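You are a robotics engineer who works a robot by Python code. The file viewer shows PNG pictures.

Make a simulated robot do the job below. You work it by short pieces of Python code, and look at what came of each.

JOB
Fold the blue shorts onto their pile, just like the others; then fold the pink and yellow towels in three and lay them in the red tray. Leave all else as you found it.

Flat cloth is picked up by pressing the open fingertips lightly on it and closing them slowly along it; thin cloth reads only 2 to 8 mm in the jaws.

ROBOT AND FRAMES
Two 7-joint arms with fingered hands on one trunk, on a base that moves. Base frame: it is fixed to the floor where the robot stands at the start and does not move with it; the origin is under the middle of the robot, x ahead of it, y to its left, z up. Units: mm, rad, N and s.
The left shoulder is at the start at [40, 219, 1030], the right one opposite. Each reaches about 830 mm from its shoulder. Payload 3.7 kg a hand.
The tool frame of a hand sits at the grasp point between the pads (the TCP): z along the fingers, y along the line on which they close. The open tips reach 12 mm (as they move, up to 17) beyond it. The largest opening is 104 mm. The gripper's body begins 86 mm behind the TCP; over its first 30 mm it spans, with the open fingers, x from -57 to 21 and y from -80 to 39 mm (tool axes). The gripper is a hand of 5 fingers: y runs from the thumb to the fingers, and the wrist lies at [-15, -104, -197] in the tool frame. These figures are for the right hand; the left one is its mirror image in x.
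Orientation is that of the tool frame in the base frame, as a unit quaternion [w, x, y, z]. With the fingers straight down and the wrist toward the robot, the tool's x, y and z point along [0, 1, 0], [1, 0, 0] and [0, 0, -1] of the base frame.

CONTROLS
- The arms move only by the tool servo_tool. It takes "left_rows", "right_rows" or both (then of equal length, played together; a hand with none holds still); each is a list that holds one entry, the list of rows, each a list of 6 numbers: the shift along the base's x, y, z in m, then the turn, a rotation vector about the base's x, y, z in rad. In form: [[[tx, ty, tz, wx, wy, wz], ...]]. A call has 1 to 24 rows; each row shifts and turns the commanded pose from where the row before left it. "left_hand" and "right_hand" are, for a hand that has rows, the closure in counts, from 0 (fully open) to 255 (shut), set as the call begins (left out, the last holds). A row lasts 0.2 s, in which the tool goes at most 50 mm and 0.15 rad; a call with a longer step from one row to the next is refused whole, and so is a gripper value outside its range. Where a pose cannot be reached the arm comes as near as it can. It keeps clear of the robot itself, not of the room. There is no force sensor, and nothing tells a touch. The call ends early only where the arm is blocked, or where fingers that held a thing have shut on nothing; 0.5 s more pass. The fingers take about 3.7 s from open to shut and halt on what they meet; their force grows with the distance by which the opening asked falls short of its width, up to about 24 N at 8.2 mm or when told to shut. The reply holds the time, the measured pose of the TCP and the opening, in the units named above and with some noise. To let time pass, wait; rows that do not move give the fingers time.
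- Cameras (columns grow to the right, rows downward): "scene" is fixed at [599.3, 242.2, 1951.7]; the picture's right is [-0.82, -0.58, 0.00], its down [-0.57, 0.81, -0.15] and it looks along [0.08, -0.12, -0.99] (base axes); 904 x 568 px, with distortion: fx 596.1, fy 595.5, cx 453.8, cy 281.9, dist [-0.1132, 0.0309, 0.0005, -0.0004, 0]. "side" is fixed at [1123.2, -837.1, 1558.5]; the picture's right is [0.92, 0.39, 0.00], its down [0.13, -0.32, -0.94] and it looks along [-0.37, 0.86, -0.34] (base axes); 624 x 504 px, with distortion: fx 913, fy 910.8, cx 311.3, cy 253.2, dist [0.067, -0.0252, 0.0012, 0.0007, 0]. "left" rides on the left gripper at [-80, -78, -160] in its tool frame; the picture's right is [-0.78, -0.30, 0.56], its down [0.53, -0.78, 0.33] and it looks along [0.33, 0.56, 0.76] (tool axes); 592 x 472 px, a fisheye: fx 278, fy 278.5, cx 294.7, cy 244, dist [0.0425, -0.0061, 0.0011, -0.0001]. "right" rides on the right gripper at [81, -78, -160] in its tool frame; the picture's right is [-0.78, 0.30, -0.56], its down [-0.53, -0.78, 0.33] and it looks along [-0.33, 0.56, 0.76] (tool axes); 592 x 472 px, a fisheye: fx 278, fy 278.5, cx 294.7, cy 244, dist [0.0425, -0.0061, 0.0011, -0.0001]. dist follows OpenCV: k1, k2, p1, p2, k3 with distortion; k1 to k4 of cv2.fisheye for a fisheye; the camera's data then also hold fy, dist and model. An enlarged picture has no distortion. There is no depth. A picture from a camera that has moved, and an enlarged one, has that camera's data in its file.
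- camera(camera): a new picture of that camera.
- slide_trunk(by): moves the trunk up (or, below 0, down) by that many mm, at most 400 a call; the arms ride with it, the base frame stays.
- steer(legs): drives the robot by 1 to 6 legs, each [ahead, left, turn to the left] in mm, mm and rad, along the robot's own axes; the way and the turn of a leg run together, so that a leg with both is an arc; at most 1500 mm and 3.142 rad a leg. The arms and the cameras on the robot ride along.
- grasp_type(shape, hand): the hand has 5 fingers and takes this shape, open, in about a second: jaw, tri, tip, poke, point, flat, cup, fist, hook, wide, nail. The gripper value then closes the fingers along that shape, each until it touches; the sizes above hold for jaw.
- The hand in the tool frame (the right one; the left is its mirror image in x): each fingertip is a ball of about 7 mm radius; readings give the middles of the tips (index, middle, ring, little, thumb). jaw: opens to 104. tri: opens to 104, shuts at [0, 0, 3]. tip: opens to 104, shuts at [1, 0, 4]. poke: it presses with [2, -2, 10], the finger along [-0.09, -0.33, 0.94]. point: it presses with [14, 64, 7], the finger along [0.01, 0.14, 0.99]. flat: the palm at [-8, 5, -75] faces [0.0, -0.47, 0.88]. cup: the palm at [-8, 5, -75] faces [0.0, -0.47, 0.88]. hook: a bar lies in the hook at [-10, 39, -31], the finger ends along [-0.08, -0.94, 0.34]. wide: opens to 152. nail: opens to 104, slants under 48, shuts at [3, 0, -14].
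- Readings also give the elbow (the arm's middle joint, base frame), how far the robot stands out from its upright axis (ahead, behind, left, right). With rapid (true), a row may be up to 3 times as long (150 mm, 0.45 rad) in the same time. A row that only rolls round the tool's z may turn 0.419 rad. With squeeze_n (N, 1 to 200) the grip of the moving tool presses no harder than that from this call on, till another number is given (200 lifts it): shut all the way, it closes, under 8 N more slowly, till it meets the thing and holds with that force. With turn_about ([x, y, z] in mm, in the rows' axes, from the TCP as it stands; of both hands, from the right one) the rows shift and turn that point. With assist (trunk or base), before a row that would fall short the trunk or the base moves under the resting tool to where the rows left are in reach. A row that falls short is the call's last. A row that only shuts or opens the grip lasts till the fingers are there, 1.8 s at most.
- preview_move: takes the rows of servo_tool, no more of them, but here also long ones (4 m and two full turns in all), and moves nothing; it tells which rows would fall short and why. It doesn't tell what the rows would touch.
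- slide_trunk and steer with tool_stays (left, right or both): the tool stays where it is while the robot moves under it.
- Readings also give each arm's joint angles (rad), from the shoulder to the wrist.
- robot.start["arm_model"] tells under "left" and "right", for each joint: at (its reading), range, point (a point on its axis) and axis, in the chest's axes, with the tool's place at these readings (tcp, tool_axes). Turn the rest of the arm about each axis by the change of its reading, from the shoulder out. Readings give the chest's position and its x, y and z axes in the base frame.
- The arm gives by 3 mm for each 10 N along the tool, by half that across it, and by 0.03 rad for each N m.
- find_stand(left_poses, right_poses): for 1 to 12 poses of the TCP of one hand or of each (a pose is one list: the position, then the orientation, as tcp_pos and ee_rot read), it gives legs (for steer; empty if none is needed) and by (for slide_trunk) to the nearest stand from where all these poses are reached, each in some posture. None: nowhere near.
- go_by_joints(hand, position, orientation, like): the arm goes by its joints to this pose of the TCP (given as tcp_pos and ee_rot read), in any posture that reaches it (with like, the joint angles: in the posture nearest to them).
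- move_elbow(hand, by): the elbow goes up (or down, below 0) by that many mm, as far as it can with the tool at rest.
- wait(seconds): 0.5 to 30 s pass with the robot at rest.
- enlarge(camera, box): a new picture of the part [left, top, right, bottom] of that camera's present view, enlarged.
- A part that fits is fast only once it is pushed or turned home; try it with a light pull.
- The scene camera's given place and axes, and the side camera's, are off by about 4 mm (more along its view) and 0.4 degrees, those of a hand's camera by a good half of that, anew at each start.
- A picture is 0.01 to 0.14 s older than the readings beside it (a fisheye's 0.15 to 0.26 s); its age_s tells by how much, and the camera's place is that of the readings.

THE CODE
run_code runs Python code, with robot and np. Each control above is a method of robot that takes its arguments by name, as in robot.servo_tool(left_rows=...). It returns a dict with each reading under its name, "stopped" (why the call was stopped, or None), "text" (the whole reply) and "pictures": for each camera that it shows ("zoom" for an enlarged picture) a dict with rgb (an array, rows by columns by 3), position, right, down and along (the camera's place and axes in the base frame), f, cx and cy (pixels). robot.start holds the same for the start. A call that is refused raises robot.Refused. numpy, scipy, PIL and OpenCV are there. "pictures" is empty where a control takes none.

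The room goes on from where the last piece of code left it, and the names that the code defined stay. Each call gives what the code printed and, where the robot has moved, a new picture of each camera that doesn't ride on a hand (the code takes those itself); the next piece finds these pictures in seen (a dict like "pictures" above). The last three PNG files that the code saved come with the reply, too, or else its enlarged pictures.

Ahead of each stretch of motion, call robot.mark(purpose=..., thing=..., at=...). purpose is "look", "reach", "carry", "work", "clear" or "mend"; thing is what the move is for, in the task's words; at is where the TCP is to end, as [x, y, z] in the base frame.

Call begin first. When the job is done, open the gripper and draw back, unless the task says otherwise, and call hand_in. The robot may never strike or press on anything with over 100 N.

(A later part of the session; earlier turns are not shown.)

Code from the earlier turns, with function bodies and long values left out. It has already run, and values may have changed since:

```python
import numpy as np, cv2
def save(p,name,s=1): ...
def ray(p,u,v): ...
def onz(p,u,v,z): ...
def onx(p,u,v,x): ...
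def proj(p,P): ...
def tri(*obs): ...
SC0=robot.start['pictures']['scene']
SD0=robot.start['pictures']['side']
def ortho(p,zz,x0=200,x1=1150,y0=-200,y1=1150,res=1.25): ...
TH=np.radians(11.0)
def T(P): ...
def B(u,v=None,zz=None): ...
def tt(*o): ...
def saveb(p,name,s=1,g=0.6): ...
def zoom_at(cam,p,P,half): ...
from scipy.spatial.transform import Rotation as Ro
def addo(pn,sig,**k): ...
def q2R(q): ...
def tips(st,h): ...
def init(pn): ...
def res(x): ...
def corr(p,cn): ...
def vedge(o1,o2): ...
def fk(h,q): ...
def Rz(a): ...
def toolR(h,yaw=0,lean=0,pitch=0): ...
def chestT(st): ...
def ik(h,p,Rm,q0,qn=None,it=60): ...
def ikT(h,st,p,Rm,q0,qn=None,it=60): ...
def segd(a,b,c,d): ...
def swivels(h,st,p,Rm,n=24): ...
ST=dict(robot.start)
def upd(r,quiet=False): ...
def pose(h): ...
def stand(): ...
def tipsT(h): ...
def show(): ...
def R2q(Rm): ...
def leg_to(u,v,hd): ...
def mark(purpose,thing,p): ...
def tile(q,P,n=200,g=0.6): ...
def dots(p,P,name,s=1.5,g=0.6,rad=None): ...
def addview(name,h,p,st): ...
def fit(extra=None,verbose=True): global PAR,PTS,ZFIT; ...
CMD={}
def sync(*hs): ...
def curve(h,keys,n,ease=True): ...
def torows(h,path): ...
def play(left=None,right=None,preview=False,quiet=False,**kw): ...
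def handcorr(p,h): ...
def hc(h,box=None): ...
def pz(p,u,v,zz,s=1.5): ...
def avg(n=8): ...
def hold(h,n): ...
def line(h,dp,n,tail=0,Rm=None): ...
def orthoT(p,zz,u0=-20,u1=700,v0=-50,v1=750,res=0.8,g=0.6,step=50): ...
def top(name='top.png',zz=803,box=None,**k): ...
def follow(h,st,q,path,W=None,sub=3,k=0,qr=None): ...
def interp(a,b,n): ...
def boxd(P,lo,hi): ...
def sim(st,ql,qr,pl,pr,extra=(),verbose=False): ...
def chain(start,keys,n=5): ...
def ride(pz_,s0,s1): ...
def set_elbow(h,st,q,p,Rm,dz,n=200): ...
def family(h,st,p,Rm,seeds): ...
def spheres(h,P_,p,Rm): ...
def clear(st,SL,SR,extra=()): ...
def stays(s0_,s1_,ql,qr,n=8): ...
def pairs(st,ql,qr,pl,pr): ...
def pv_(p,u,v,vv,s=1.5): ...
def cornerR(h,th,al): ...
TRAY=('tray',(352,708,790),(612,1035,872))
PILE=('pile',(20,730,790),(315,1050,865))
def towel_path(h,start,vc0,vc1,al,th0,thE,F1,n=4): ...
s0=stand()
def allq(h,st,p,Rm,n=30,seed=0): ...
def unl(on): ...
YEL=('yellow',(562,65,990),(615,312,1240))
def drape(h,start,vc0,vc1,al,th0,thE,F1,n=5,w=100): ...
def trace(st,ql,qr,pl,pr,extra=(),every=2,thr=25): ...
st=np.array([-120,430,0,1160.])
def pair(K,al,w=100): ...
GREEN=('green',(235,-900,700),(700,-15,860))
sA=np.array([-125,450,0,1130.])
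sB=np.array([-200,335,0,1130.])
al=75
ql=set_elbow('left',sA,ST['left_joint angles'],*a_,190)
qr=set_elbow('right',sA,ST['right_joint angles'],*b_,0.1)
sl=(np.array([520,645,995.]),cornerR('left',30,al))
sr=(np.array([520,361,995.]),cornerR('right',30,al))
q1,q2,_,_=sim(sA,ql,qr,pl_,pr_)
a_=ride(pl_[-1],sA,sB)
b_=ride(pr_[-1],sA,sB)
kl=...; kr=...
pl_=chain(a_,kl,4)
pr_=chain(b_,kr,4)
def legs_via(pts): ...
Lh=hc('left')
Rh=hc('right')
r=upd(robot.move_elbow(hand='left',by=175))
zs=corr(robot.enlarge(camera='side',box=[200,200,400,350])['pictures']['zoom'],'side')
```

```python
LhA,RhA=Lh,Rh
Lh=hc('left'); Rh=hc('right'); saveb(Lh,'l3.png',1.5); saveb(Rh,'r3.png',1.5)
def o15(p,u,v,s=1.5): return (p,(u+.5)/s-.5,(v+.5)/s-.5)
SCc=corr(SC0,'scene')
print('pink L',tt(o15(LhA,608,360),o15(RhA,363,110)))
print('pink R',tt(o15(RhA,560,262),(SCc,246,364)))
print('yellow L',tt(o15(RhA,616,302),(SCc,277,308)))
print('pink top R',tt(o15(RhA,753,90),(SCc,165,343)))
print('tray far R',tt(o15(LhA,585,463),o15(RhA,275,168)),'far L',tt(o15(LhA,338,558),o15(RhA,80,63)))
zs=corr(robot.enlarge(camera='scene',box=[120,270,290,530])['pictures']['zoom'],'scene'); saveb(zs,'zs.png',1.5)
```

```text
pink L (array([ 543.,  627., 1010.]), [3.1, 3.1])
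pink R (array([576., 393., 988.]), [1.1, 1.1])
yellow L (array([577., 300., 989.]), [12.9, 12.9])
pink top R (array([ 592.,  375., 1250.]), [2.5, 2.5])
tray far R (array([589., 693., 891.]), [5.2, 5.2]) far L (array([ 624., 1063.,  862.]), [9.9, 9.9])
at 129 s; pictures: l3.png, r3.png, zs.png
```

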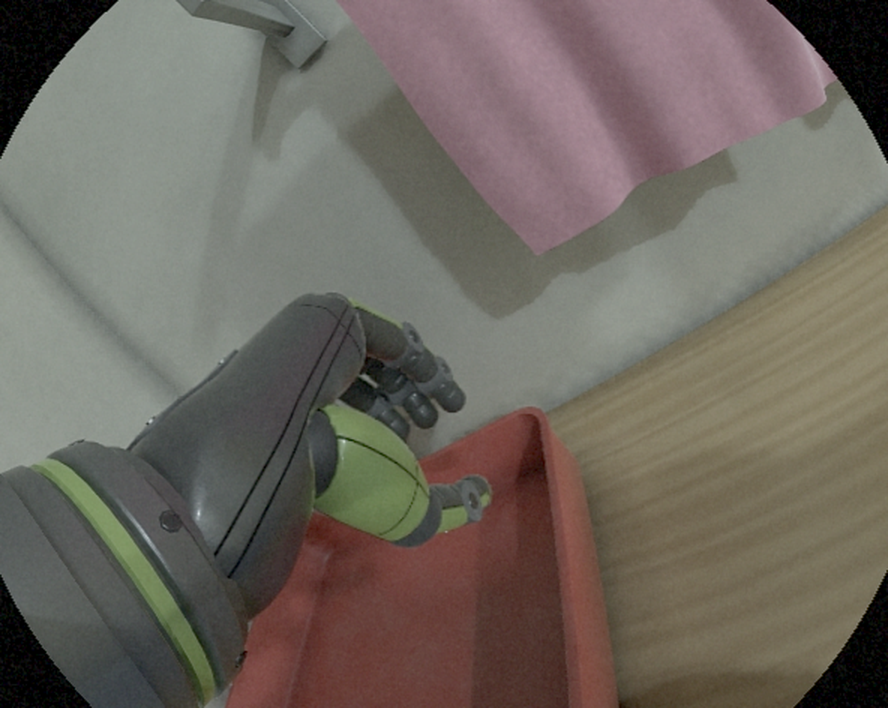

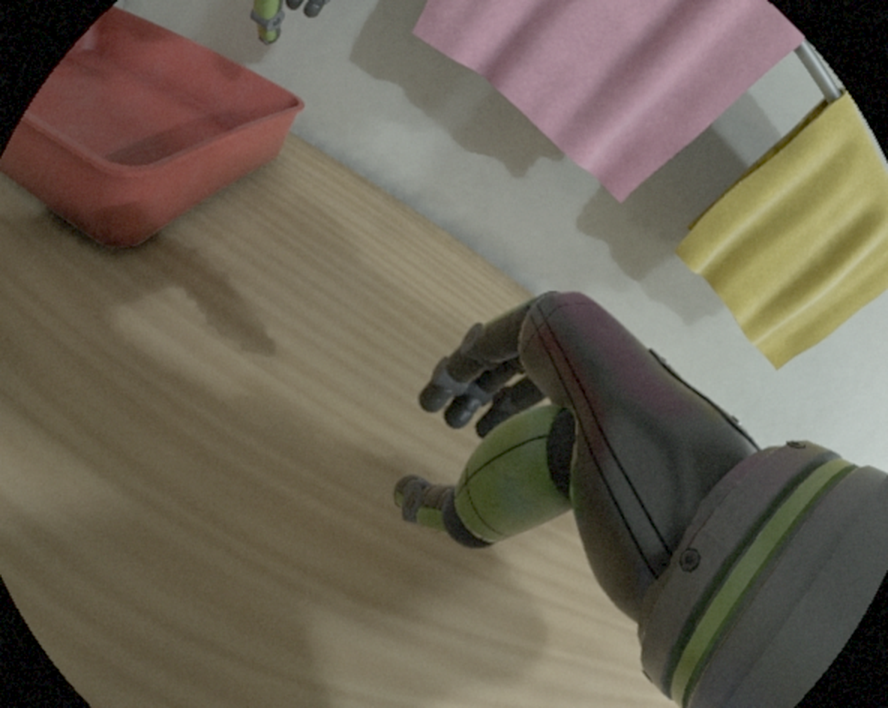

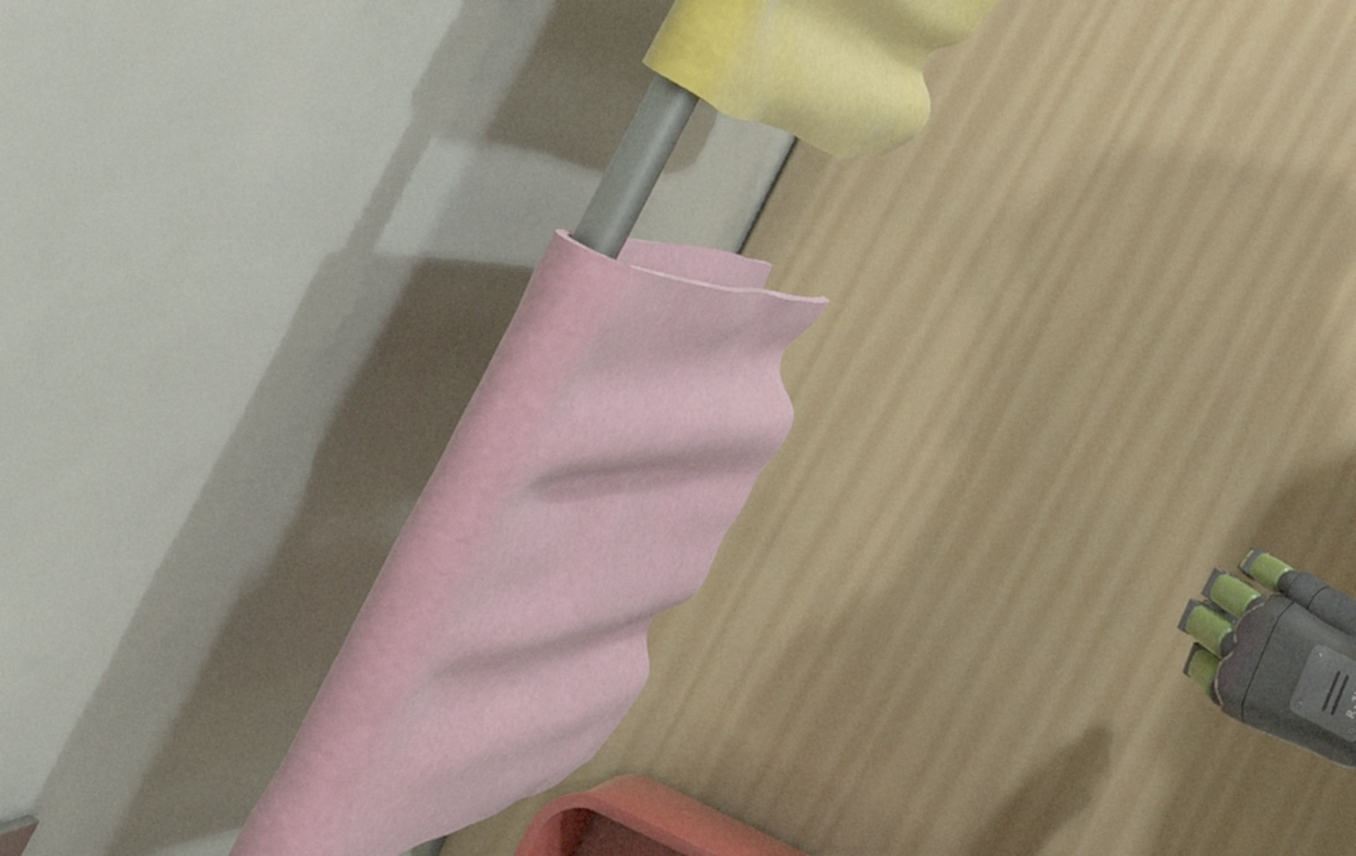

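```python
print('pink L',tt(o15(LhA,608,360),o15(RhA,363,110),o15(Lh,537,255),o15(Rh,414,35)),tt(o15(LhA,608,360),o15(Lh,537,255)),tt(o15(RhA,363,110),o15(Rh,414,35)))
print('pink R',tt(o15(RhA,560,262),o15(Rh,621,202),o15(zs,829,299)))
print('yellow L',tt(o15(RhA,616,302),o15(Rh,676,249)),'R',tt(o15(Rh,777,368),(corr(SD0,'side'),481,431)))
print('edge',[pz(zs,*uv,988).tolist() for uv in [(829,299),(800,335),(780,365),(793,415),(760,475),(695,595),(652,620),(648,680),(590,765),(520,800)]])
print('back R',[pz(zs,771,263,zz).tolist() for zz in (990,1005,1020)])
print('tray',[pz(zs,*uv,872).tolist() for uv in [(570,795),(520,850),(690,850)]])
```

```text
pink L (array([554., 628., 999.]), [3.9, 7.8, 7.4, 1.8]) (array([582., 627., 981.]), [0.2, 0.2]) (array([591., 639., 995.]), [2.2, 2.2])
pink R (array([575., 393., 988.]), [1.7, 0.2, 1.9])
yellow L (array([578., 314., 993.]), [0.5, 0.5]) R (array([577.,  72., 992.]), [3.1, 3.1])
edge [[573.8, 391.4, 988.0], [578.9, 413.5, 988.0], [581.1, 431.0, 988.0], [563.6, 450.4, 988.0], [565.0, 483.5, 988.0], [567.2, 548.5, 988.0], [580.9, 568.0, 988.0], [569.2, 594.1, 988.0], [576.0, 641.3, 988.0], [599.3, 669.8, 988.0]]
back R [[608.4, 387.2, 990.0], [603.1, 385.2, 1005.0], [597.8, 383.3, 1020.0]]
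tray [[615.5, 705.5, 872.0], [626.6, 742.0, 872.0], [542.1, 703.7, 872.0]]
at 129 s; pictures: none, as the robot has not moved
```

```python
AL=68
pl=curve('left',[((520,675,990),None if 0 else (Ro.from_matrix(CMD['left'][1])*Ro.from_rotvec(0.6*(Ro.from_matrix(CMD['left'][1]).inv()*Ro.from_matrix(cornerR('left',30,AL))).as_rotvec())).as_matrix()),((545,660,1003),cornerR('left',30,AL)),((568,655,1005),None)],22)
def mixR(R0_,R1,t): return (Ro.from_matrix(R0_)*Ro.from_rotvec(t*(Ro.from_matrix(R0_).inv()*Ro.from_matrix(R1)).as_rotvec())).as_matrix()
pr=curve('right',[((400,410,950),mixR(CMD['right'][1],cornerR('right',30,AL),0.6)),((510,368,1000),cornerR('right',30,AL)),((566,366,1008),None)],22)
trace(stand(),ST['left_joint angles'],ST['right_joint angles'],pl,pr,[TRAY,PILE,YEL,('pink',(560,392,985),(612,632,1240))],every=2)
pv=play(pl,pr,preview=True)
```

```text
[498. 698. 965.] [ 1.37  0.94 -1.42  1.8   0.49 -0.96  1.31] [ 106.  917. 1095.] | [ 1.06  0.38 -1.37  2.17  0.26 -1.7   1.6 ] [184. 137. 987.] 0 {}
[501. 695. 969.] [ 1.37  0.95 -1.39  1.75  0.64 -0.87  1.32] [ 102.  920. 1096.] | [ 1.01  0.48 -1.27  2.2   0.32 -1.56  1.65] [169. 107. 983.] 0 {}
[504. 690. 974.] [ 1.36  0.97 -1.36  1.69  0.83 -0.77  1.31] [  98.  923. 1096.] | [ 0.95  0.59 -1.16  2.19  0.41 -1.37  1.7 ] [148.  74. 979.] 0 {}
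[508. 686. 979.] [ 1.35  0.98 -1.34  1.6   1.09 -0.65  1.25] [  95.  925. 1094.] | [ 0.88  0.69 -1.04  2.14  0.53 -1.14  1.75] [124.  47. 977.] 0 {}
[513. 681. 984.] [ 1.31  0.97 -1.3   1.5   1.41 -0.56  1.13] [  96.  924. 1087.] | [ 0.82  0.76 -0.95  2.06  0.68 -0.9   1.78] [105.  28. 975.] 0 {}
[519. 676. 989.] [ 1.23  0.94 -1.22  1.39  1.76 -0.53  0.95] [  98.  918. 1072.] | [ 0.77  0.79 -0.88  1.94  0.88 -0.67  1.77] [ 93.  20. 973.] 0 {}
[524. 672. 993.] [ 1.12  0.89 -1.09  1.29  2.04 -0.56  0.81] [ 102.  909. 1048.] | [ 0.77  0.8  -0.87  1.8   1.15 -0.48  1.69] [ 92.  18. 973.] 0 {}
[528. 668. 997.] [ 1.02  0.83 -0.97  1.21  2.24 -0.61  0.73] [ 105.  897. 1025.] | [ 0.78  0.76 -0.86  1.65  1.55 -0.35  1.47] [ 98.  26. 970.] 0 {}
[ 535.  665. 1000.] [ 0.96  0.76 -0.87  1.13  2.38 -0.65  0.7 ] [ 110.  882. 1005.] | [ 0.74  0.64 -0.74  1.49  1.85 -0.38  1.23] [108.  55. 948.] 0 {}
[ 543.  661. 1002.] [ 0.92  0.69 -0.81  1.05  2.48 -0.69  0.7 ] [117. 865. 991.] | [ 0.78  0.54 -0.66  1.32  1.93 -0.46  1.12] [127.  84. 944.] 0 {'yellow': (12, 39), 'pink': (17, 21)}
[ 568.  655. 1005.] [ 0.99  0.6  -0.81  0.88  2.48 -0.75  0.67] [141. 841. 996.] | [ 0.86  0.44 -0.63  1.13  1.97 -0.55  1.01] [151. 110. 953.] 0 {'yellow': (-10, 37), 'pink': (4, 21)}
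every row is in reach
left fingertips at the last pose, as now bent (base frame): [[842.0, 685.0, 1000.0], [835.0, 677.0, 986.0], [827.0, 672.0, 973.0], [819.0, 677.0, 954.0], [798.0, 675.0, 1019.0]]
right fingertips at the last pose, as now bent (base frame): [[894.0, 404.0, 1003.0], [885.0, 410.0, 990.0], [877.0, 410.0, 974.0], [870.0, 403.0, 957.0], [851.0, 397.0, 1021.0]]
at 129 s; pictures: scene, side
```

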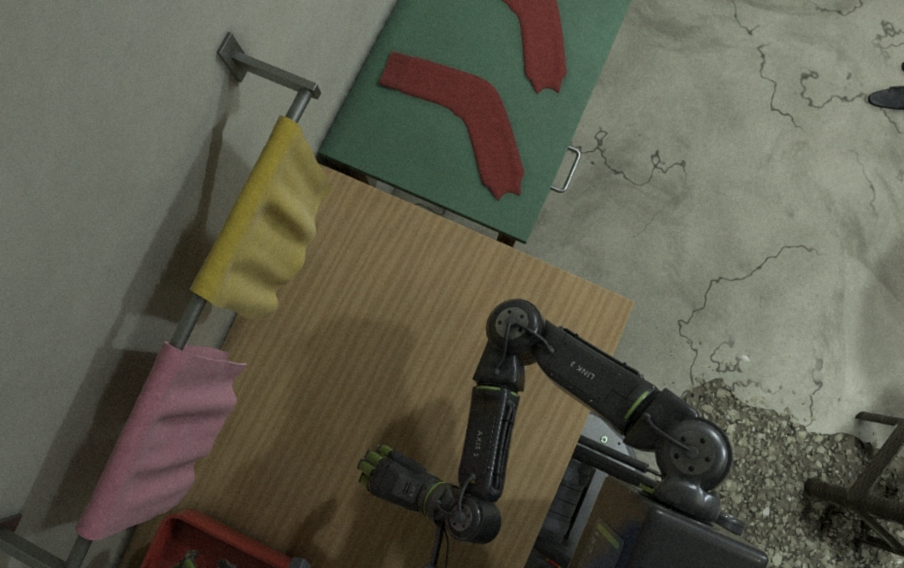

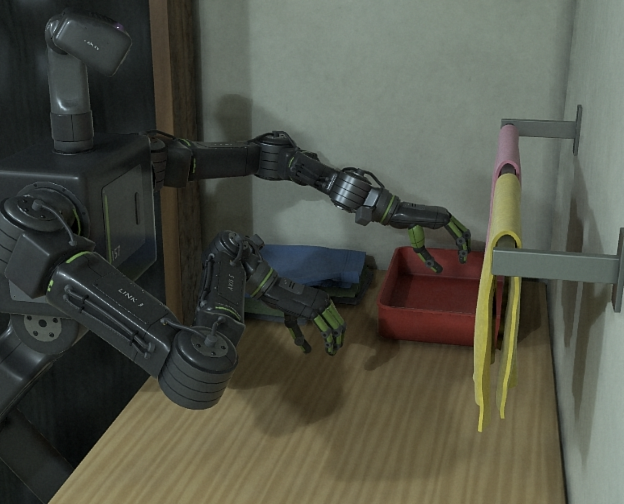

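```python
show()
print(len(pl), len(pr))
ps = robot.camera(camera='side'); 
p=ps['pictures']['side']
saveb(p,'side.png',1.5,1.0)
pc = robot.camera(camera='scene')['pictures']['scene']
saveb(pc,'scene.png',1.5,1.0)
```

```text
t 128.8 stand [-1.2630e+02  4.5080e+02  1.0000e+00  1.1313e+03]
  left tcp [496.8 700.8 961.9] w 31.2 elbow [ 111.  915. 1095.] q [ 1.37  0.94 -1.45  1.85  0.39 -1.03  1.29]
  right tcp [302.7 480.2 887.3] w 30.0 elbow [195. 162. 991.] q [ 1.09  0.29 -1.44  2.15  0.23 -1.81  1.57]
22 22
at 129 s; pictures: side.png, scene.png
```

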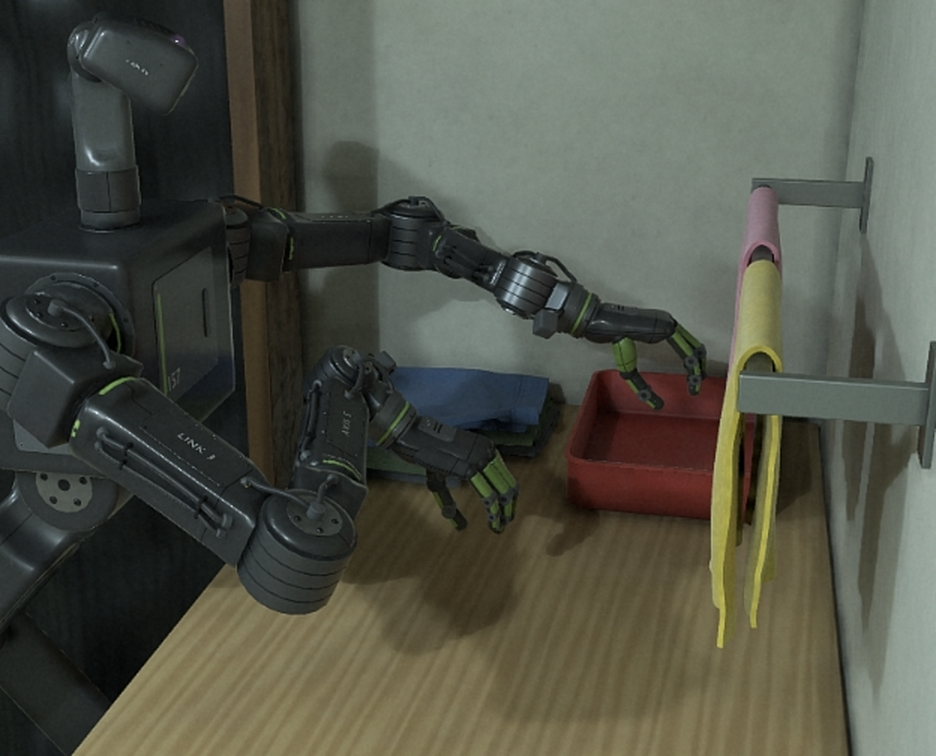

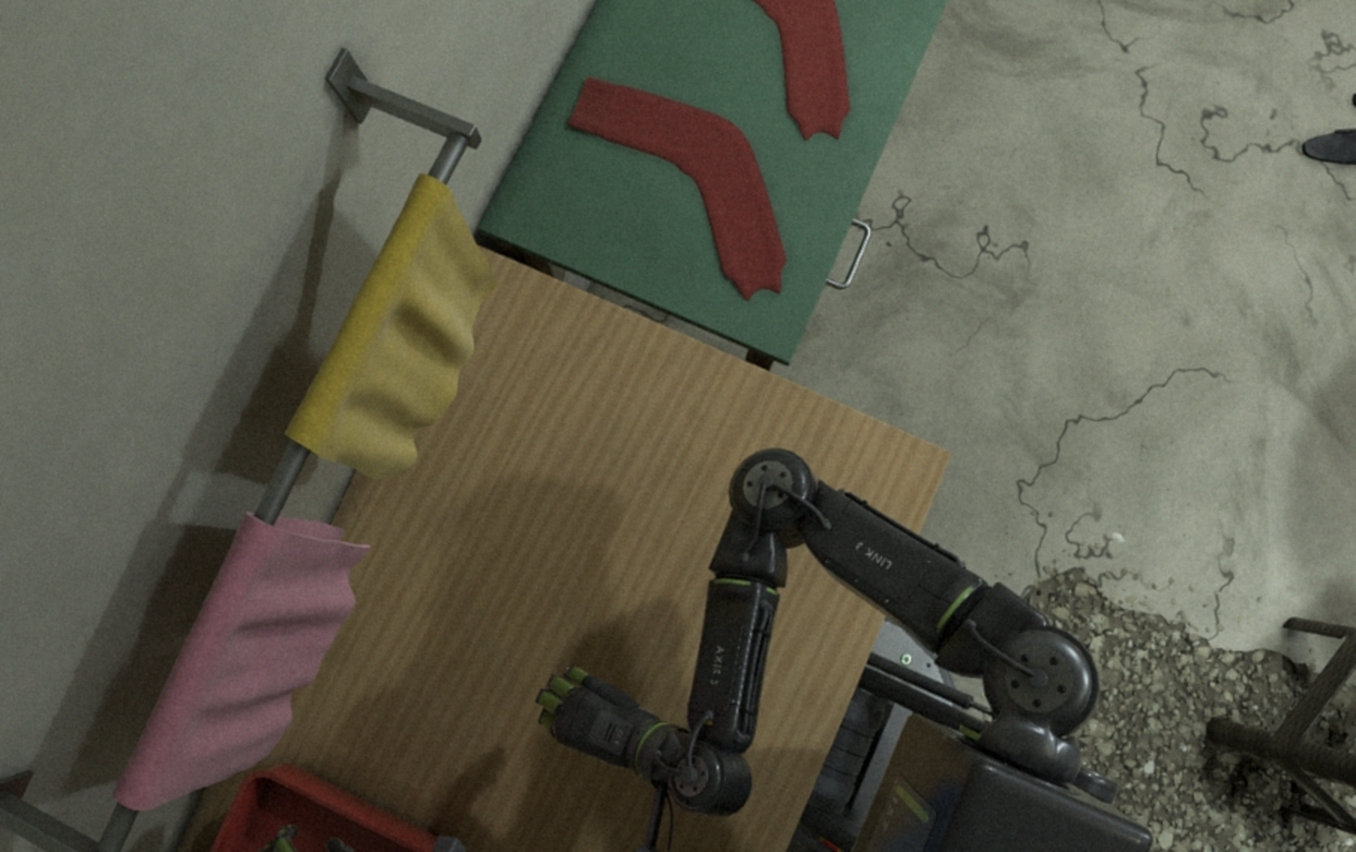

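```python
for i in range(0,22,3): print(i, pl[i][0].round(), pr[i][0].round())
mark('reach','pink towel',(568,409,1016))
r=play(pl,pr,left_hand=165,right_hand=165)
print(tipsT('left').round(), tipsT('right').round())
hl=hc('left'); hr=hc('right')
saveb(hl,'hl.png',1.6,0.8); saveb(hr,'hr.png',1.6,0.8)
```

```text
0 [498. 700. 963.] [305. 477. 890.]
3 [501. 695. 969.] [319. 462. 901.]
6 [506. 688. 977.] [344. 443. 918.]
9 [513. 681. 984.] [378. 422. 938.]
12 [522. 673. 992.] [419. 400. 961.]
15 [528. 668. 997.] [465. 377. 985.]
18 [ 539.  663. 1001.] [ 515.  368. 1001.]
21 [ 568.  655. 1005.] [ 566.  366. 1008.]
t 133.8 stand [-1.2630e+02  4.5080e+02  1.0000e+00  1.1299e+03]
  left tcp [ 567.3  654.  1006. ] w 34.4 elbow [137. 846. 990.] q [ 0.96  0.63 -0.77  0.96  2.44 -0.73  0.71]
  right tcp [ 565.8  366.2 1008.6] w 33.6 elbow [149. 110. 947.] q [ 0.84  0.43 -0.59  1.17  1.9  -0.56  1.06]
    left off cmd [-0.7 -1.   1. ] [ 0.1 -0.1  0.2]
    right off cmd [-0.2  0.2  0.6] [-0.  -0.1  0. ]
[[ 594.  652.  998.]
 [ 586.  646.  986.]
 [ 577.  642.  972.]
 [ 570.  649.  953.]
 [ 545.  651. 1020.]] [[ 591.  368. 1002.]
 [ 582.  375.  989.]
 [ 576.  377.  973.]
 [ 568.  371.  957.]
 [ 544.  369. 1022.]]
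at 134 s; pictures: scene, side, hl.png, hr.png
```

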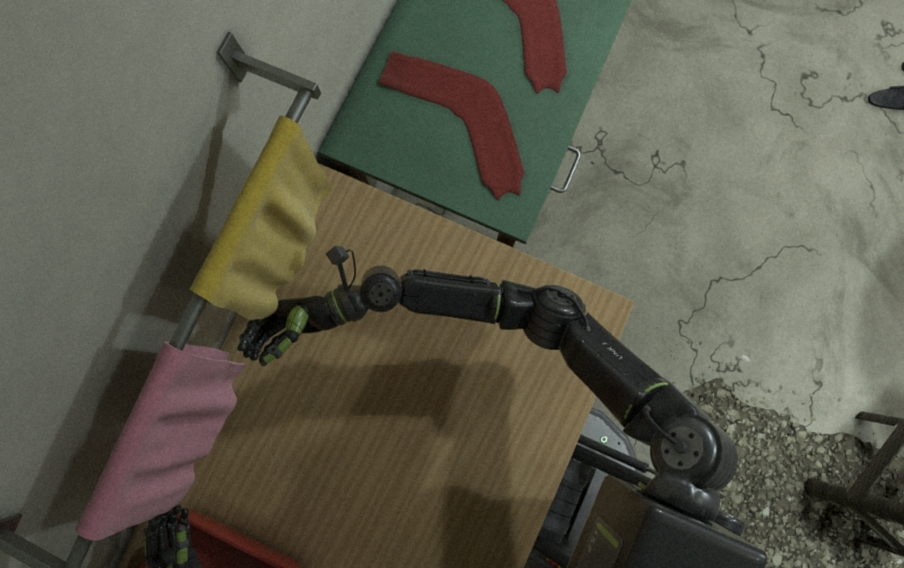

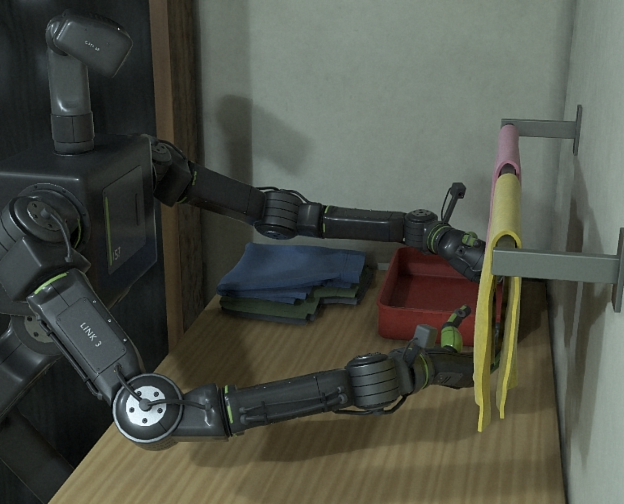

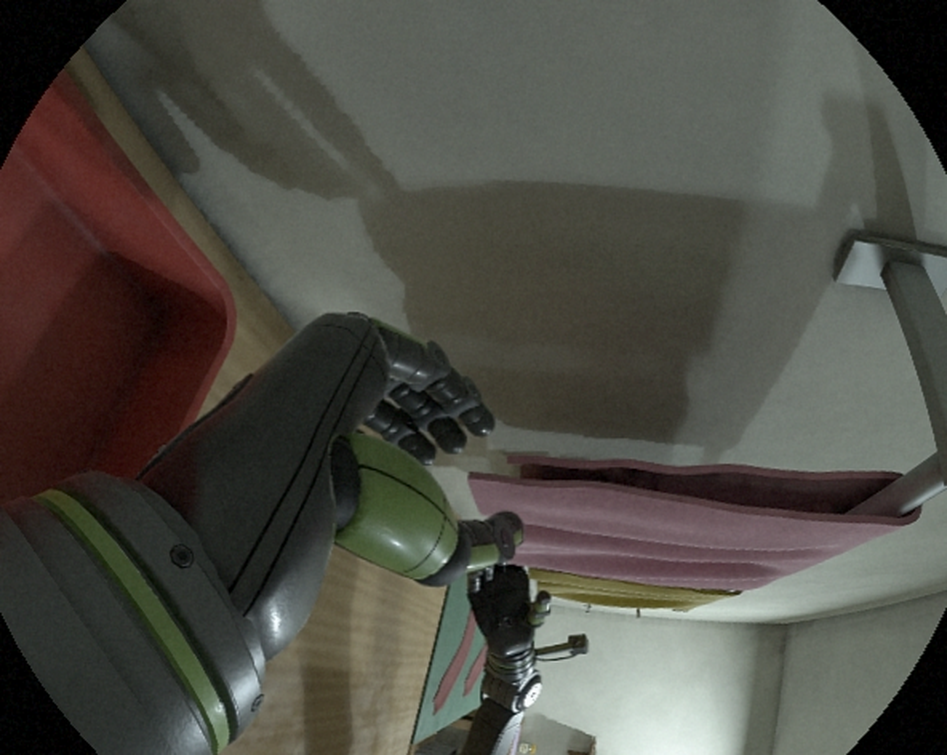

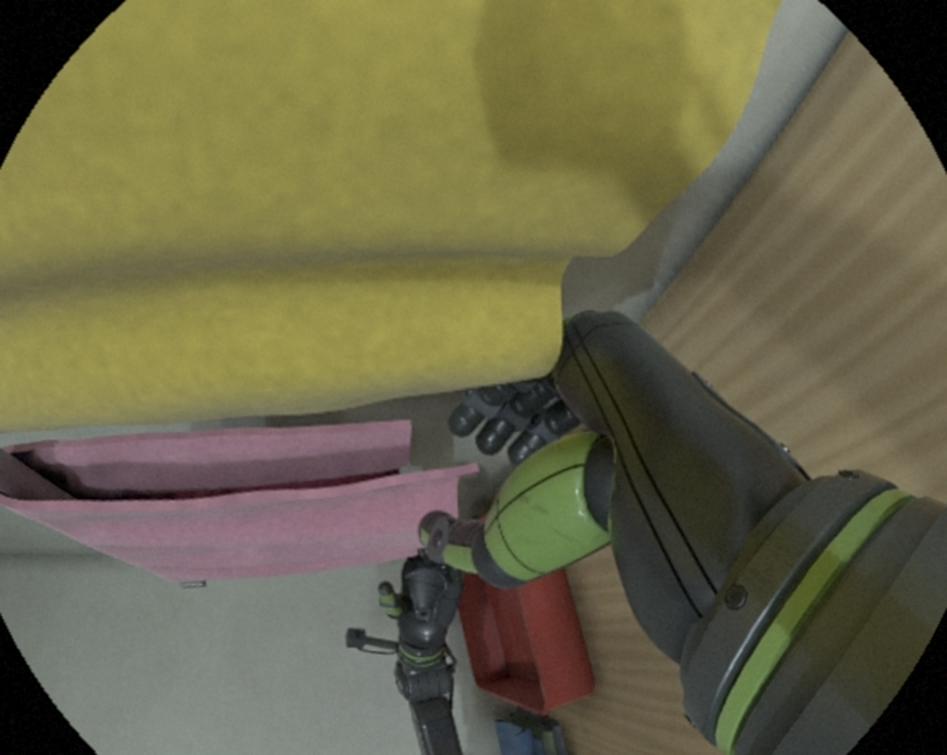

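```python
zl=hc('left',[230,220,390,380]); zr=hc('right',[200,220,360,380])
print(zl['rgb'].shape)
saveb(zl,'zl.png',1,0.7); saveb(zr,'zr.png',1,0.7)
zs=corr(robot.enlarge(camera='scene',box=[130,280,330,430])['pictures']['zoom'],'scene'); saveb(zs,'zs.png',1,0.7); print(zs['rgb'].shape)
```

```text
(592, 592, 3)
(571, 904, 3)
at 134 s; pictures: zl.png, zr.png, zs.png
```

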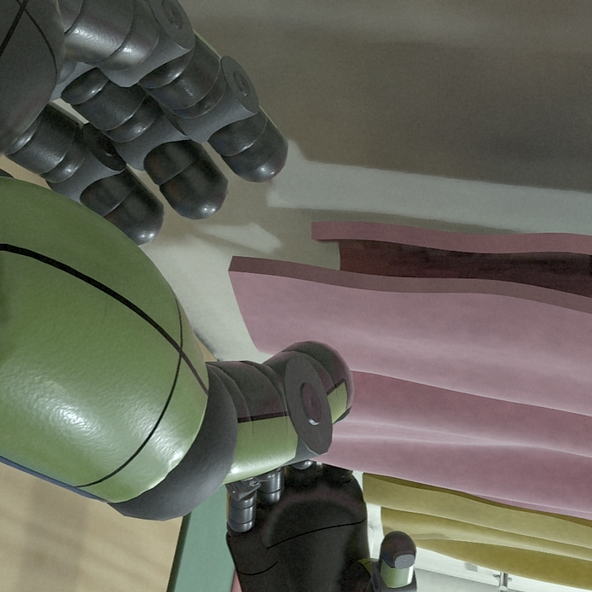

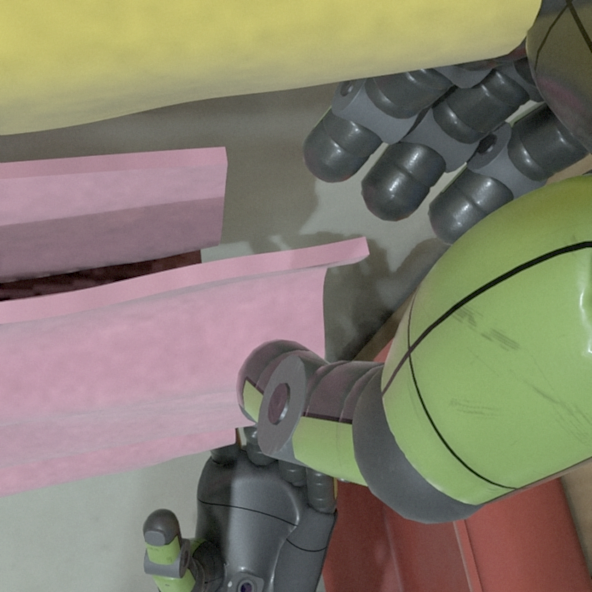

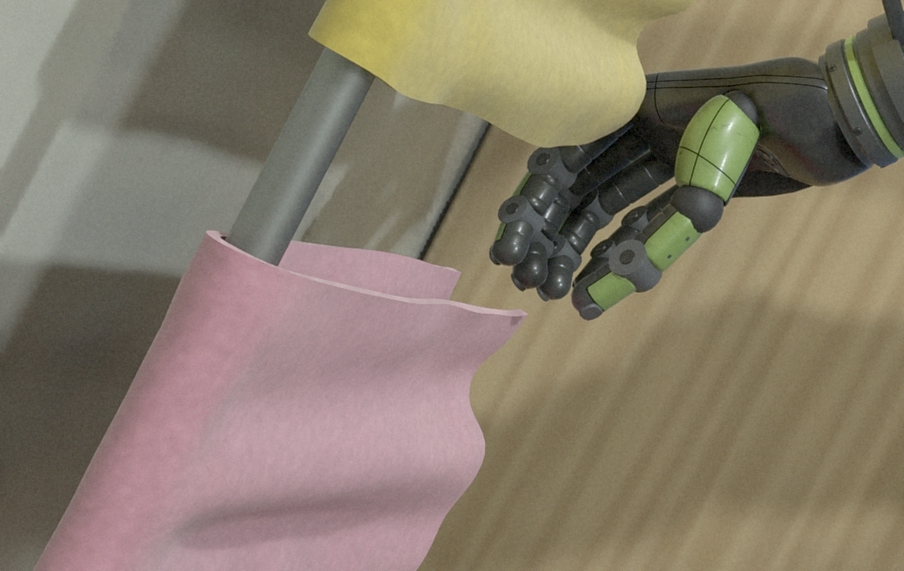

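```python
print('R front',tt((zr,367,249),(zs,526,315)))
print('R back',tt((zr,226,157),(zs,459,271)))
print('R index tip',tt((zr,332,155),(zs,510,250)), 'thumb', tt((zr,270,385),(zs,590,303)))
for vv in (620,625,630,635): print(vv,'L front',pv_(zl,230,264,vv,1),'L back',pv_(zl,312,231,vv,1), 'L edge', pv_(zl,330,275,vv,1),pv_(zl,450,286,vv,1))
for vv in (390,395): print(vv,'R edge',pv_(zr,300,258,vv,1),pv_(zr,200,274,vv,1),pv_(zr,100,295,vv,1))
print('L index',pv_(zl,258,152,652,1),'L thumb',pv_(zl,320,382,651,1))
zs2=corr(robot.enlarge(camera='scene',box=[50,440,250,568])['pictures']['zoom'],'scene'); saveb(zs2,'zs2.png',1,0.6); print(zs2['rgb'].shape)
```

```text
R front (array([572., 392., 994.]), [1.1, 1.1])
R back (array([ 596.,  383., 1026.]), [0.7, 0.7])
R index tip (array([ 588.,  369., 1005.]), [0.6, 0.6]) thumb (array([ 541.,  372., 1026.]), [1.5, 1.5])
620 L front [575.3 620.  990.3] L back [ 586.4  620.  1009.2] L edge [ 575.9  620.  1015.5] [ 577.1  620.  1043.5]
625 L front [573.7 625.  991.9] L back [ 584.5  625.  1010.3] L edge [ 574.3  625.  1016.5] [ 575.4  625.  1043.9]
630 L front [572.  630.  993.5] L back [ 582.7  630.  1011.5] L edge [ 572.6  630.  1017.5] [ 573.7  630.  1044.2]
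635 L front [570.4 635.  995.1] L back [ 580.8  635.  1012.6] L edge [ 571.   635.  1018.5] [ 572.1  635.  1044.6]
390 R edge [ 572.9  390.  1011.3] [ 572.3  390.  1034.4] [ 570.5  390.  1056.1]
395 R edge [ 574.6  395.  1010.1] [ 573.9  395.  1033.8] [ 572.2  395.  1056. ]
L index [ 591.4  652.  1001.2] L thumb [ 544.2  651.  1023.3]
(571, 904, 3)
at 134 s; pictures: zs2.png
```

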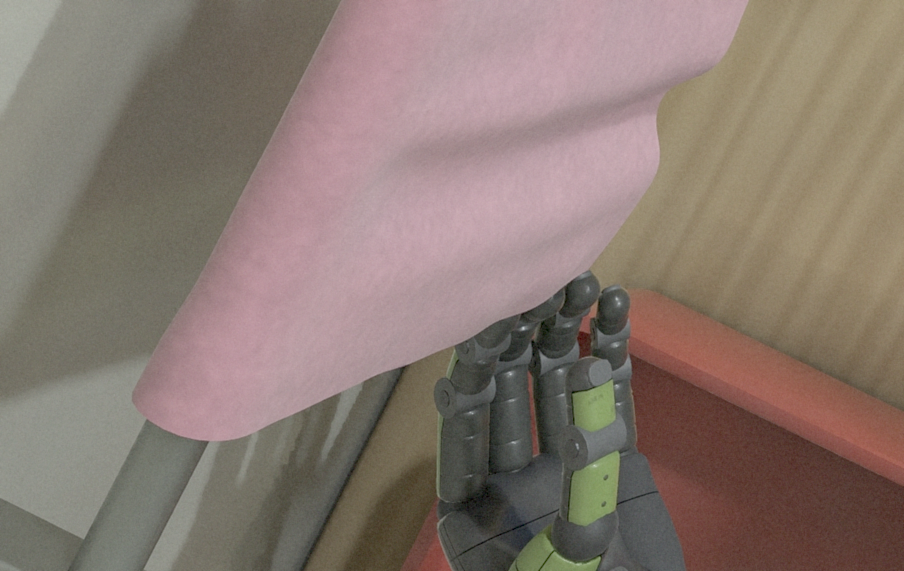

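```python
print('L front',tt((zl,230,264),(zs2,591,270)))
print('L thumb',tt((zl,320,382),(zs2,592,375)))
print(tipsT('left').round(1)); print(tipsT('right').round(1))
```

```text
L front (array([572., 635., 995.]), [1.2, 1.2])
L thumb (array([ 544.,  656., 1025.]), [1.1, 1.1])
[[ 594.3  652.1  998.4]
 [ 585.6  646.1  985.7]
 [ 576.7  642.5  971.7]
 [ 569.5  649.4  953.3]
 [ 545.2  651.2 1020.3]]
[[ 590.9  368.  1002.4]
 [ 582.4  374.7  989.4]
 [ 575.5  377.1  972.9]
 [ 567.8  370.9  956.6]
 [ 543.7  369.5 1022.1]]
at 134 s; pictures: none, as the robot has not moved
```

```python
pl=curve('left',[((563,640,1002),None),((560,609,1001.5),None)],6)
pr=curve('right',[((569,380,1010),None),((570,410,1011),None)],6)
r=play(pl,pr)
zl=hc('left',[230,220,390,380]); zr=hc('right',[200,220,360,380])
saveb(zl,'zl.png',1,0.7); saveb(zr,'zr.png',1,0.7)
```

```text
t 135.6 stand [-1.2630e+02  4.5080e+02  1.0000e+00  1.1297e+03]
  left tcp [ 559.7  607.6 1002.2] w 34.4 elbow [134. 841. 980.] q [ 0.92  0.61 -0.8   1.09  2.39 -0.59  0.77]
  right tcp [ 570.4  409.6 1011. ] w 33.6 elbow [161. 128. 952.] q [ 0.88  0.38 -0.68  1.16  1.85 -0.47  1.12]
    left off cmd [-0.3 -1.4  0.7] [ 0.1 -0.1  0.2]
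    right off cmd [ 0.4 -0.4  0. ] [-0.1  0.  -0.1]
at 137 s; pictures: scene, side, zl.png, zr.png
```

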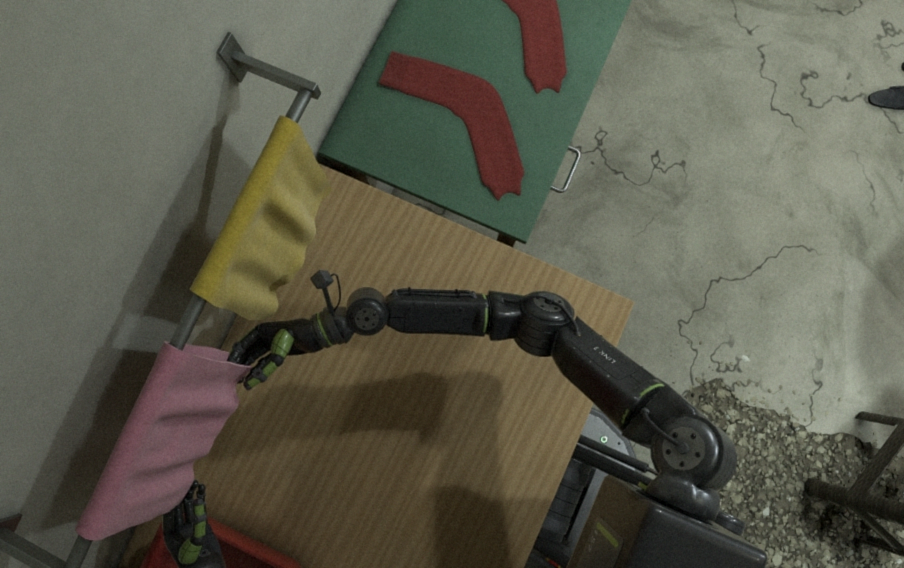

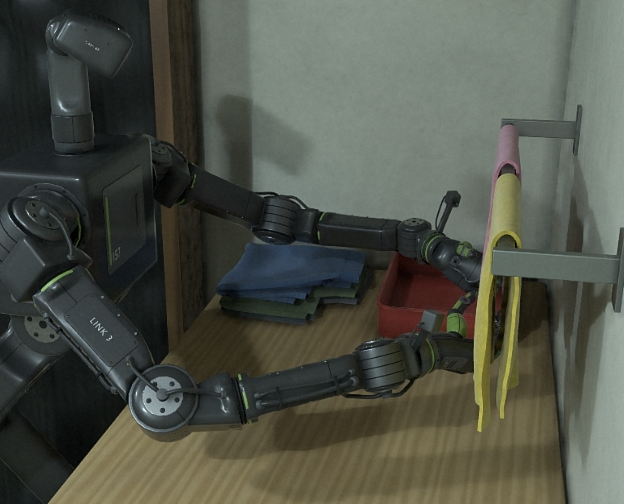

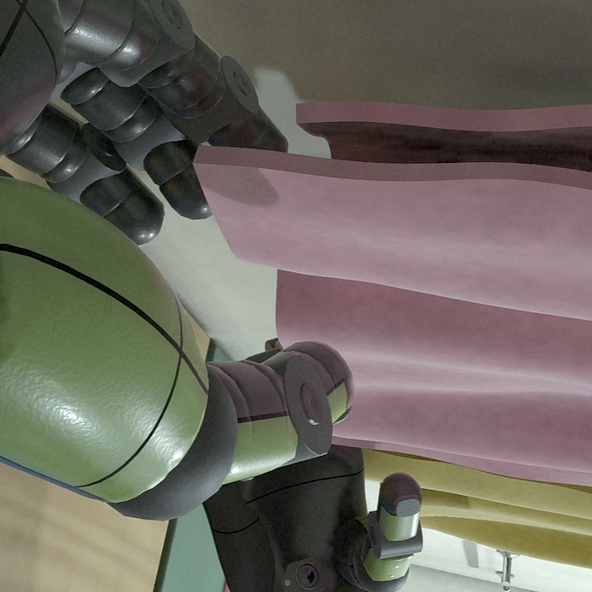

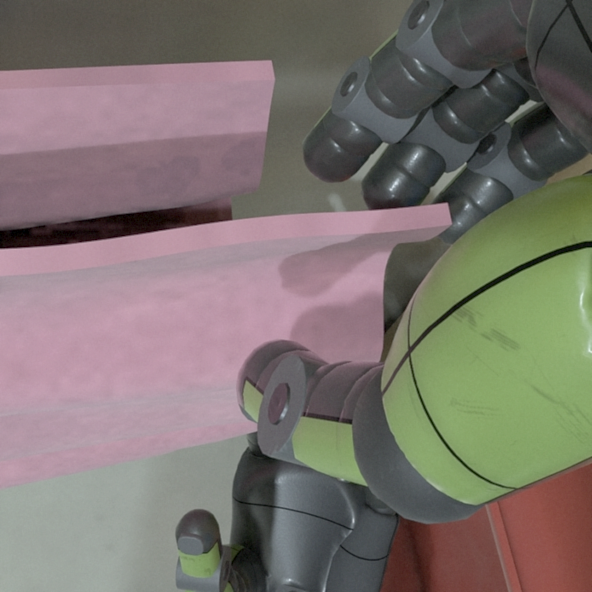

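```python
def steps(h,ds):
    p,Rm=CMD[h]; out=[]
    for d in ds: p=p+np.array(d,float); out.append((p,Rm))
    return out
pl=steps('left',[(-4,0,0),(-5,0,1),(-3,0,3),(-1,0,3),(-1,0,3),(0,0,1),(0,0,0),(0,0,0)])
pr=steps('right',[(-4,0,0),(-5,0,0),(-5,0,0),(-4,0,0),(-3,0,0),(0,0,0),(0,0,0),(0,0,0)])
r=play(pl,pr,left_hand=255,right_hand=255)
zl=hc('left',[230,220,390,380]); zr=hc('right',[200,220,360,380])
saveb(zl,'zl.png',1,0.7); saveb(zr,'zr.png',1,0.7)
```

```text
t 138.7 stand [-1.2630e+02  4.5080e+02  1.0000e+00  1.1297e+03]
  left tcp [ 546.6  607.6 1012.9] w 0.0 elbow [125. 855. 983.] q [ 0.91  0.67 -0.82  1.2   2.37 -0.54  0.83]
  right tcp [ 549.5  409.  1010.3] w 0.0 elbow [148. 109. 947.] q [ 0.84  0.44 -0.72  1.28  1.8  -0.42  1.23]
    left off cmd [ 0.6 -1.4  0.4] [ 0.1 -0.1  0.2]
    right off cmd [ 0.5 -1.  -0.7] [ 0. -0. -0.]
at 140 s; pictures: scene, side, zl.png, zr.png
```

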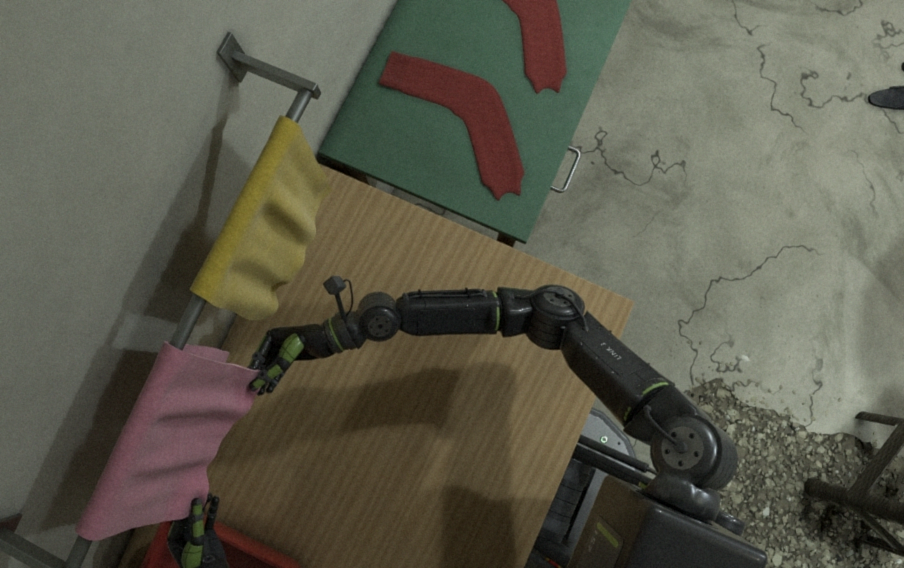

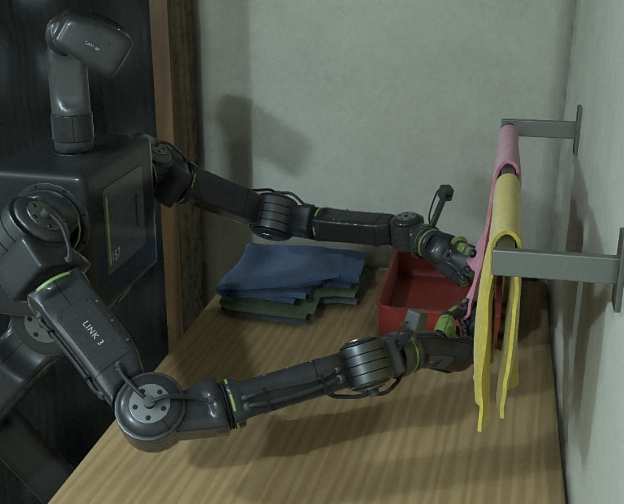

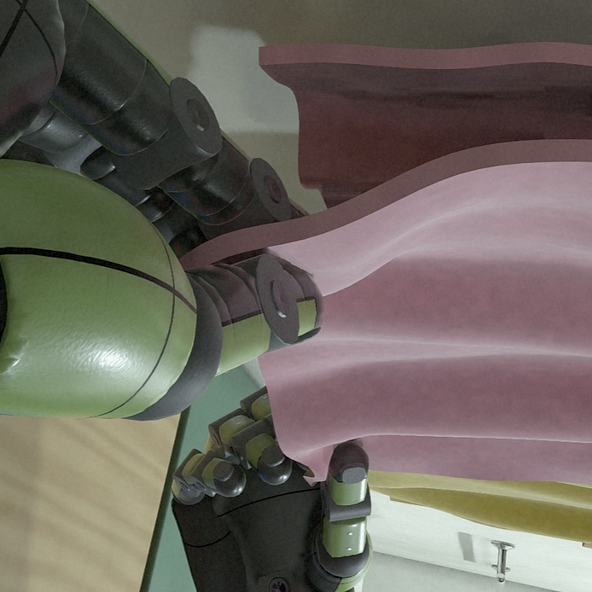

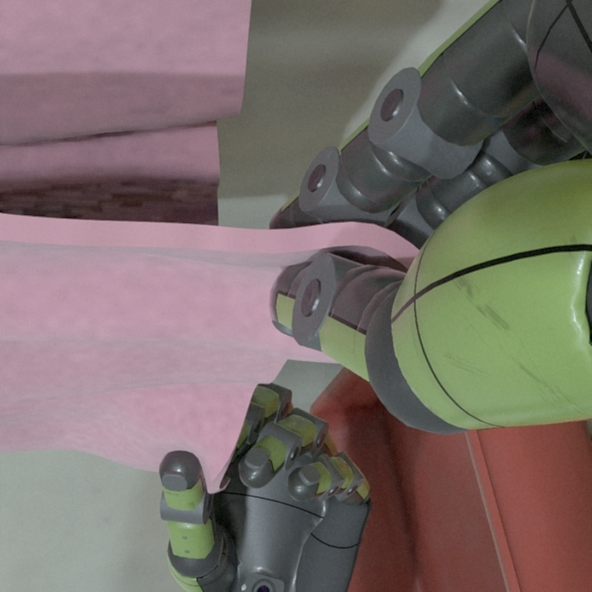

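```python
def qs(): return np.array(ST['left_joint angles']),np.array(ST['right_joint angles'])
ql,qr=qs(); s0=tuple(stand()); W_=101
kl,kr=pair([(480,512,1040,50)],72,W_); kl2,kr2=pair([(400,520,1090,70)],75,W_)
pl=curve('left',kl+kl2,10); pr=curve('right',kr+kr2,10)
trace(s0,ql,qr,pl,pr,extra=[TRAY,PILE,YEL]); q1l,q1r,w_,e_=sim(s0,ql,qr,pl,pr,extra=[TRAY,PILE,YEL]); print(w_)
sB=(-200,335,0,s0[3])
al_,ar_=ride(pl[-1],s0,sB),ride(pr[-1],s0,sB); print(al_[0],ar_[0])
kl,kr=pair([(210,360,1180,85),(100,335,1310,85),(260,335,1160,88),(420,335,990,95),(370,335,905,100),(290,335,855,105)],75,W_)
pl2=chain(al_,kl,6); pr2=chain(ar_,kr,6)
trace(sB,q1l,q1r,pl2,pr2,extra=[TRAY,PILE,YEL],every=3); print(sim(sB,q1l,q1r,pl2,pr2,extra=[TRAY,PILE,YEL])[2])
play(pl,pr,preview=True)
```

```text
[ 527.  610. 1019.] [ 0.98  0.76 -0.95  1.29  2.33 -0.51  1.04] [ 114.  879. 1006.] | [ 0.91  0.56 -0.86  1.4   1.67 -0.39  1.58] [147.  80. 971.] 0 {}
[ 496.  612. 1032.] [ 1.12  0.91 -1.15  1.47  2.26 -0.5   1.38] [  98.  912. 1047.] | [ 1.02  0.69 -1.    1.58  1.48 -0.46  2.05] [ 143.   46. 1005.] 0 {}
[ 459.  615. 1051.] [ 1.29  1.03 -1.29  1.62  2.19 -0.58  1.7 ] [  80.  934. 1087.] | [ 1.09  0.77 -1.01  1.74  1.44 -0.63  2.34] [ 138.   26. 1029.] 0 {}
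[ 424.  618. 1073.] [ 1.42  1.11 -1.35  1.72  2.16 -0.71  1.92] [  63.  948. 1111.] | [ 1.17  0.81 -1.01  1.85  1.49 -0.79  2.53] [ 137.   16. 1049.] 0 {}
[ 400.  621. 1090.] [ 1.49  1.15 -1.36  1.77  2.17 -0.82  2.05] [  52.  954. 1123.] | [ 1.22  0.83 -1.    1.9   1.55 -0.89  2.64] [ 138.   13. 1063.] 0 {}
{'door': 79, 'wall': 59, 'table': 90, 'rail': 130, 'arms': 161, 'chest': 161, 'tray': 68, 'pile': 60, 'yellow': 15, 'err': 0, 'liml': 50, 'limr': 36}
[ 329.12695226  496.23861718 1090.        ] [ 325.69033404  294.26785282 1090.        ]
[ 270.  479. 1135.] [ 1.65  1.22 -1.35  1.96  2.15 -0.92  2.38] [ -35.  845. 1145.] | [ 1.32  0.93 -0.92  2.04  1.71 -1.04  2.81] [  38. -130. 1091.] 0 {}
[ 210.  461. 1180.] [ 1.8   1.25 -1.3   2.08  2.21 -1.05  2.67] [ -45.  848. 1163.] | [ 1.43  1.01 -0.84  2.12  1.93 -1.18  2.96] [  22. -145. 1118.] 0 {}
[ 155.  448. 1245.] [ 1.97  1.23 -1.2   2.13  2.29 -1.16  2.89] [ -49.  846. 1186.] | [ 2.    1.16 -1.22  2.15  2.24 -1.11  2.97] [ -31. -168. 1196.] 0 {}
[ 100.  436. 1310.] [ 2.54  1.19 -1.56  2.09  2.51 -1.17  2.96] [ -83.  840. 1244.] | [ 2.51  1.18 -1.52  2.09  2.5  -1.17  2.97] [ -79. -171. 1243.] 0 {}
[ 180.  436. 1235.] [ 2.32  1.18 -1.69  2.08  2.39 -1.02  2.75] [ -57.  839. 1224.] | [ 2.3   1.17 -1.66  2.08  2.38 -1.02  2.77] [ -53. -170. 1222.] 0 {}
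[ 260.  436. 1160.] [ 2.1   1.09 -1.78  1.93  2.35 -0.9   2.53] [ -16.  825. 1210.] | [ 2.07  1.08 -1.75  1.93  2.33 -0.9   2.54] [ -13. -156. 1207.] 0 {}
[ 340.  436. 1075.] [ 1.85  0.92 -1.81  1.64  2.41 -0.86  2.28] [  39.  795. 1184.] | [ 1.83  0.92 -1.78  1.64  2.39 -0.87  2.29] [  41. -126. 1180.] 0 {}
[420. 436. 990.] [ 1.62  0.69 -1.77  1.18  2.51 -0.96  2.02] [  97.  739. 1139.] | [ 1.6   0.69 -1.74  1.18  2.49 -0.96  2.03] [  98.  -71. 1135.] 0 {}
[395. 436. 948.] [ 1.56  0.74 -1.79  1.28  2.51 -0.89  2.02] [  88.  752. 1123.] | [ 1.55  0.74 -1.77  1.28  2.48 -0.9   2.04] [  88.  -83. 1120.] 0 {}
[370. 436. 905.] [ 1.49  0.77 -1.81  1.35  2.5  -0.83  2.01] [  80.  760. 1107.] | [ 1.48  0.77 -1.79  1.35  2.48 -0.84  2.02] [  79.  -92. 1103.] 0 {}
[330. 436. 880.] [ 1.47  0.84 -1.86  1.5   2.48 -0.75  2.04] [  63.  778. 1102.] | [ 1.45  0.85 -1.83  1.5   2.45 -0.76  2.06] [  63. -109. 1098.] 0 {}
[290. 436. 855.] [ 1.44  0.91 -1.9   1.63  2.45 -0.68  2.06] [  48.  791. 1096.] | [ 1.42  0.91 -1.88  1.63  2.42 -0.69  2.08] [  47. -123. 1093.] 0 {'table': (20, 17)}
{'door': 25, 'wall': 165, 'table': 98, 'rail': 157, 'arms': 168, 'chest': 143, 'tray': 84, 'pile': 104, 'yellow': 75, 'err': 0, 'liml': 4, 'limr': 3}
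every row is in reach
left fingertips at the last pose, as now bent (base frame): [[667.0, 614.0, 1089.0], [652.0, 609.0, 1084.0], [637.0, 605.0, 1082.0], [618.0, 609.0, 1074.0], [658.0, 612.0, 1098.0]]
right fingertips at the last pose, as now bent (base frame): [[705.0, 423.0, 1089.0], [686.0, 423.0, 1086.0], [671.0, 421.0, 1082.0], [657.0, 410.0, 1073.0], [695.0, 421.0, 1098.0]]
at 140 s; pictures: scene, side
```

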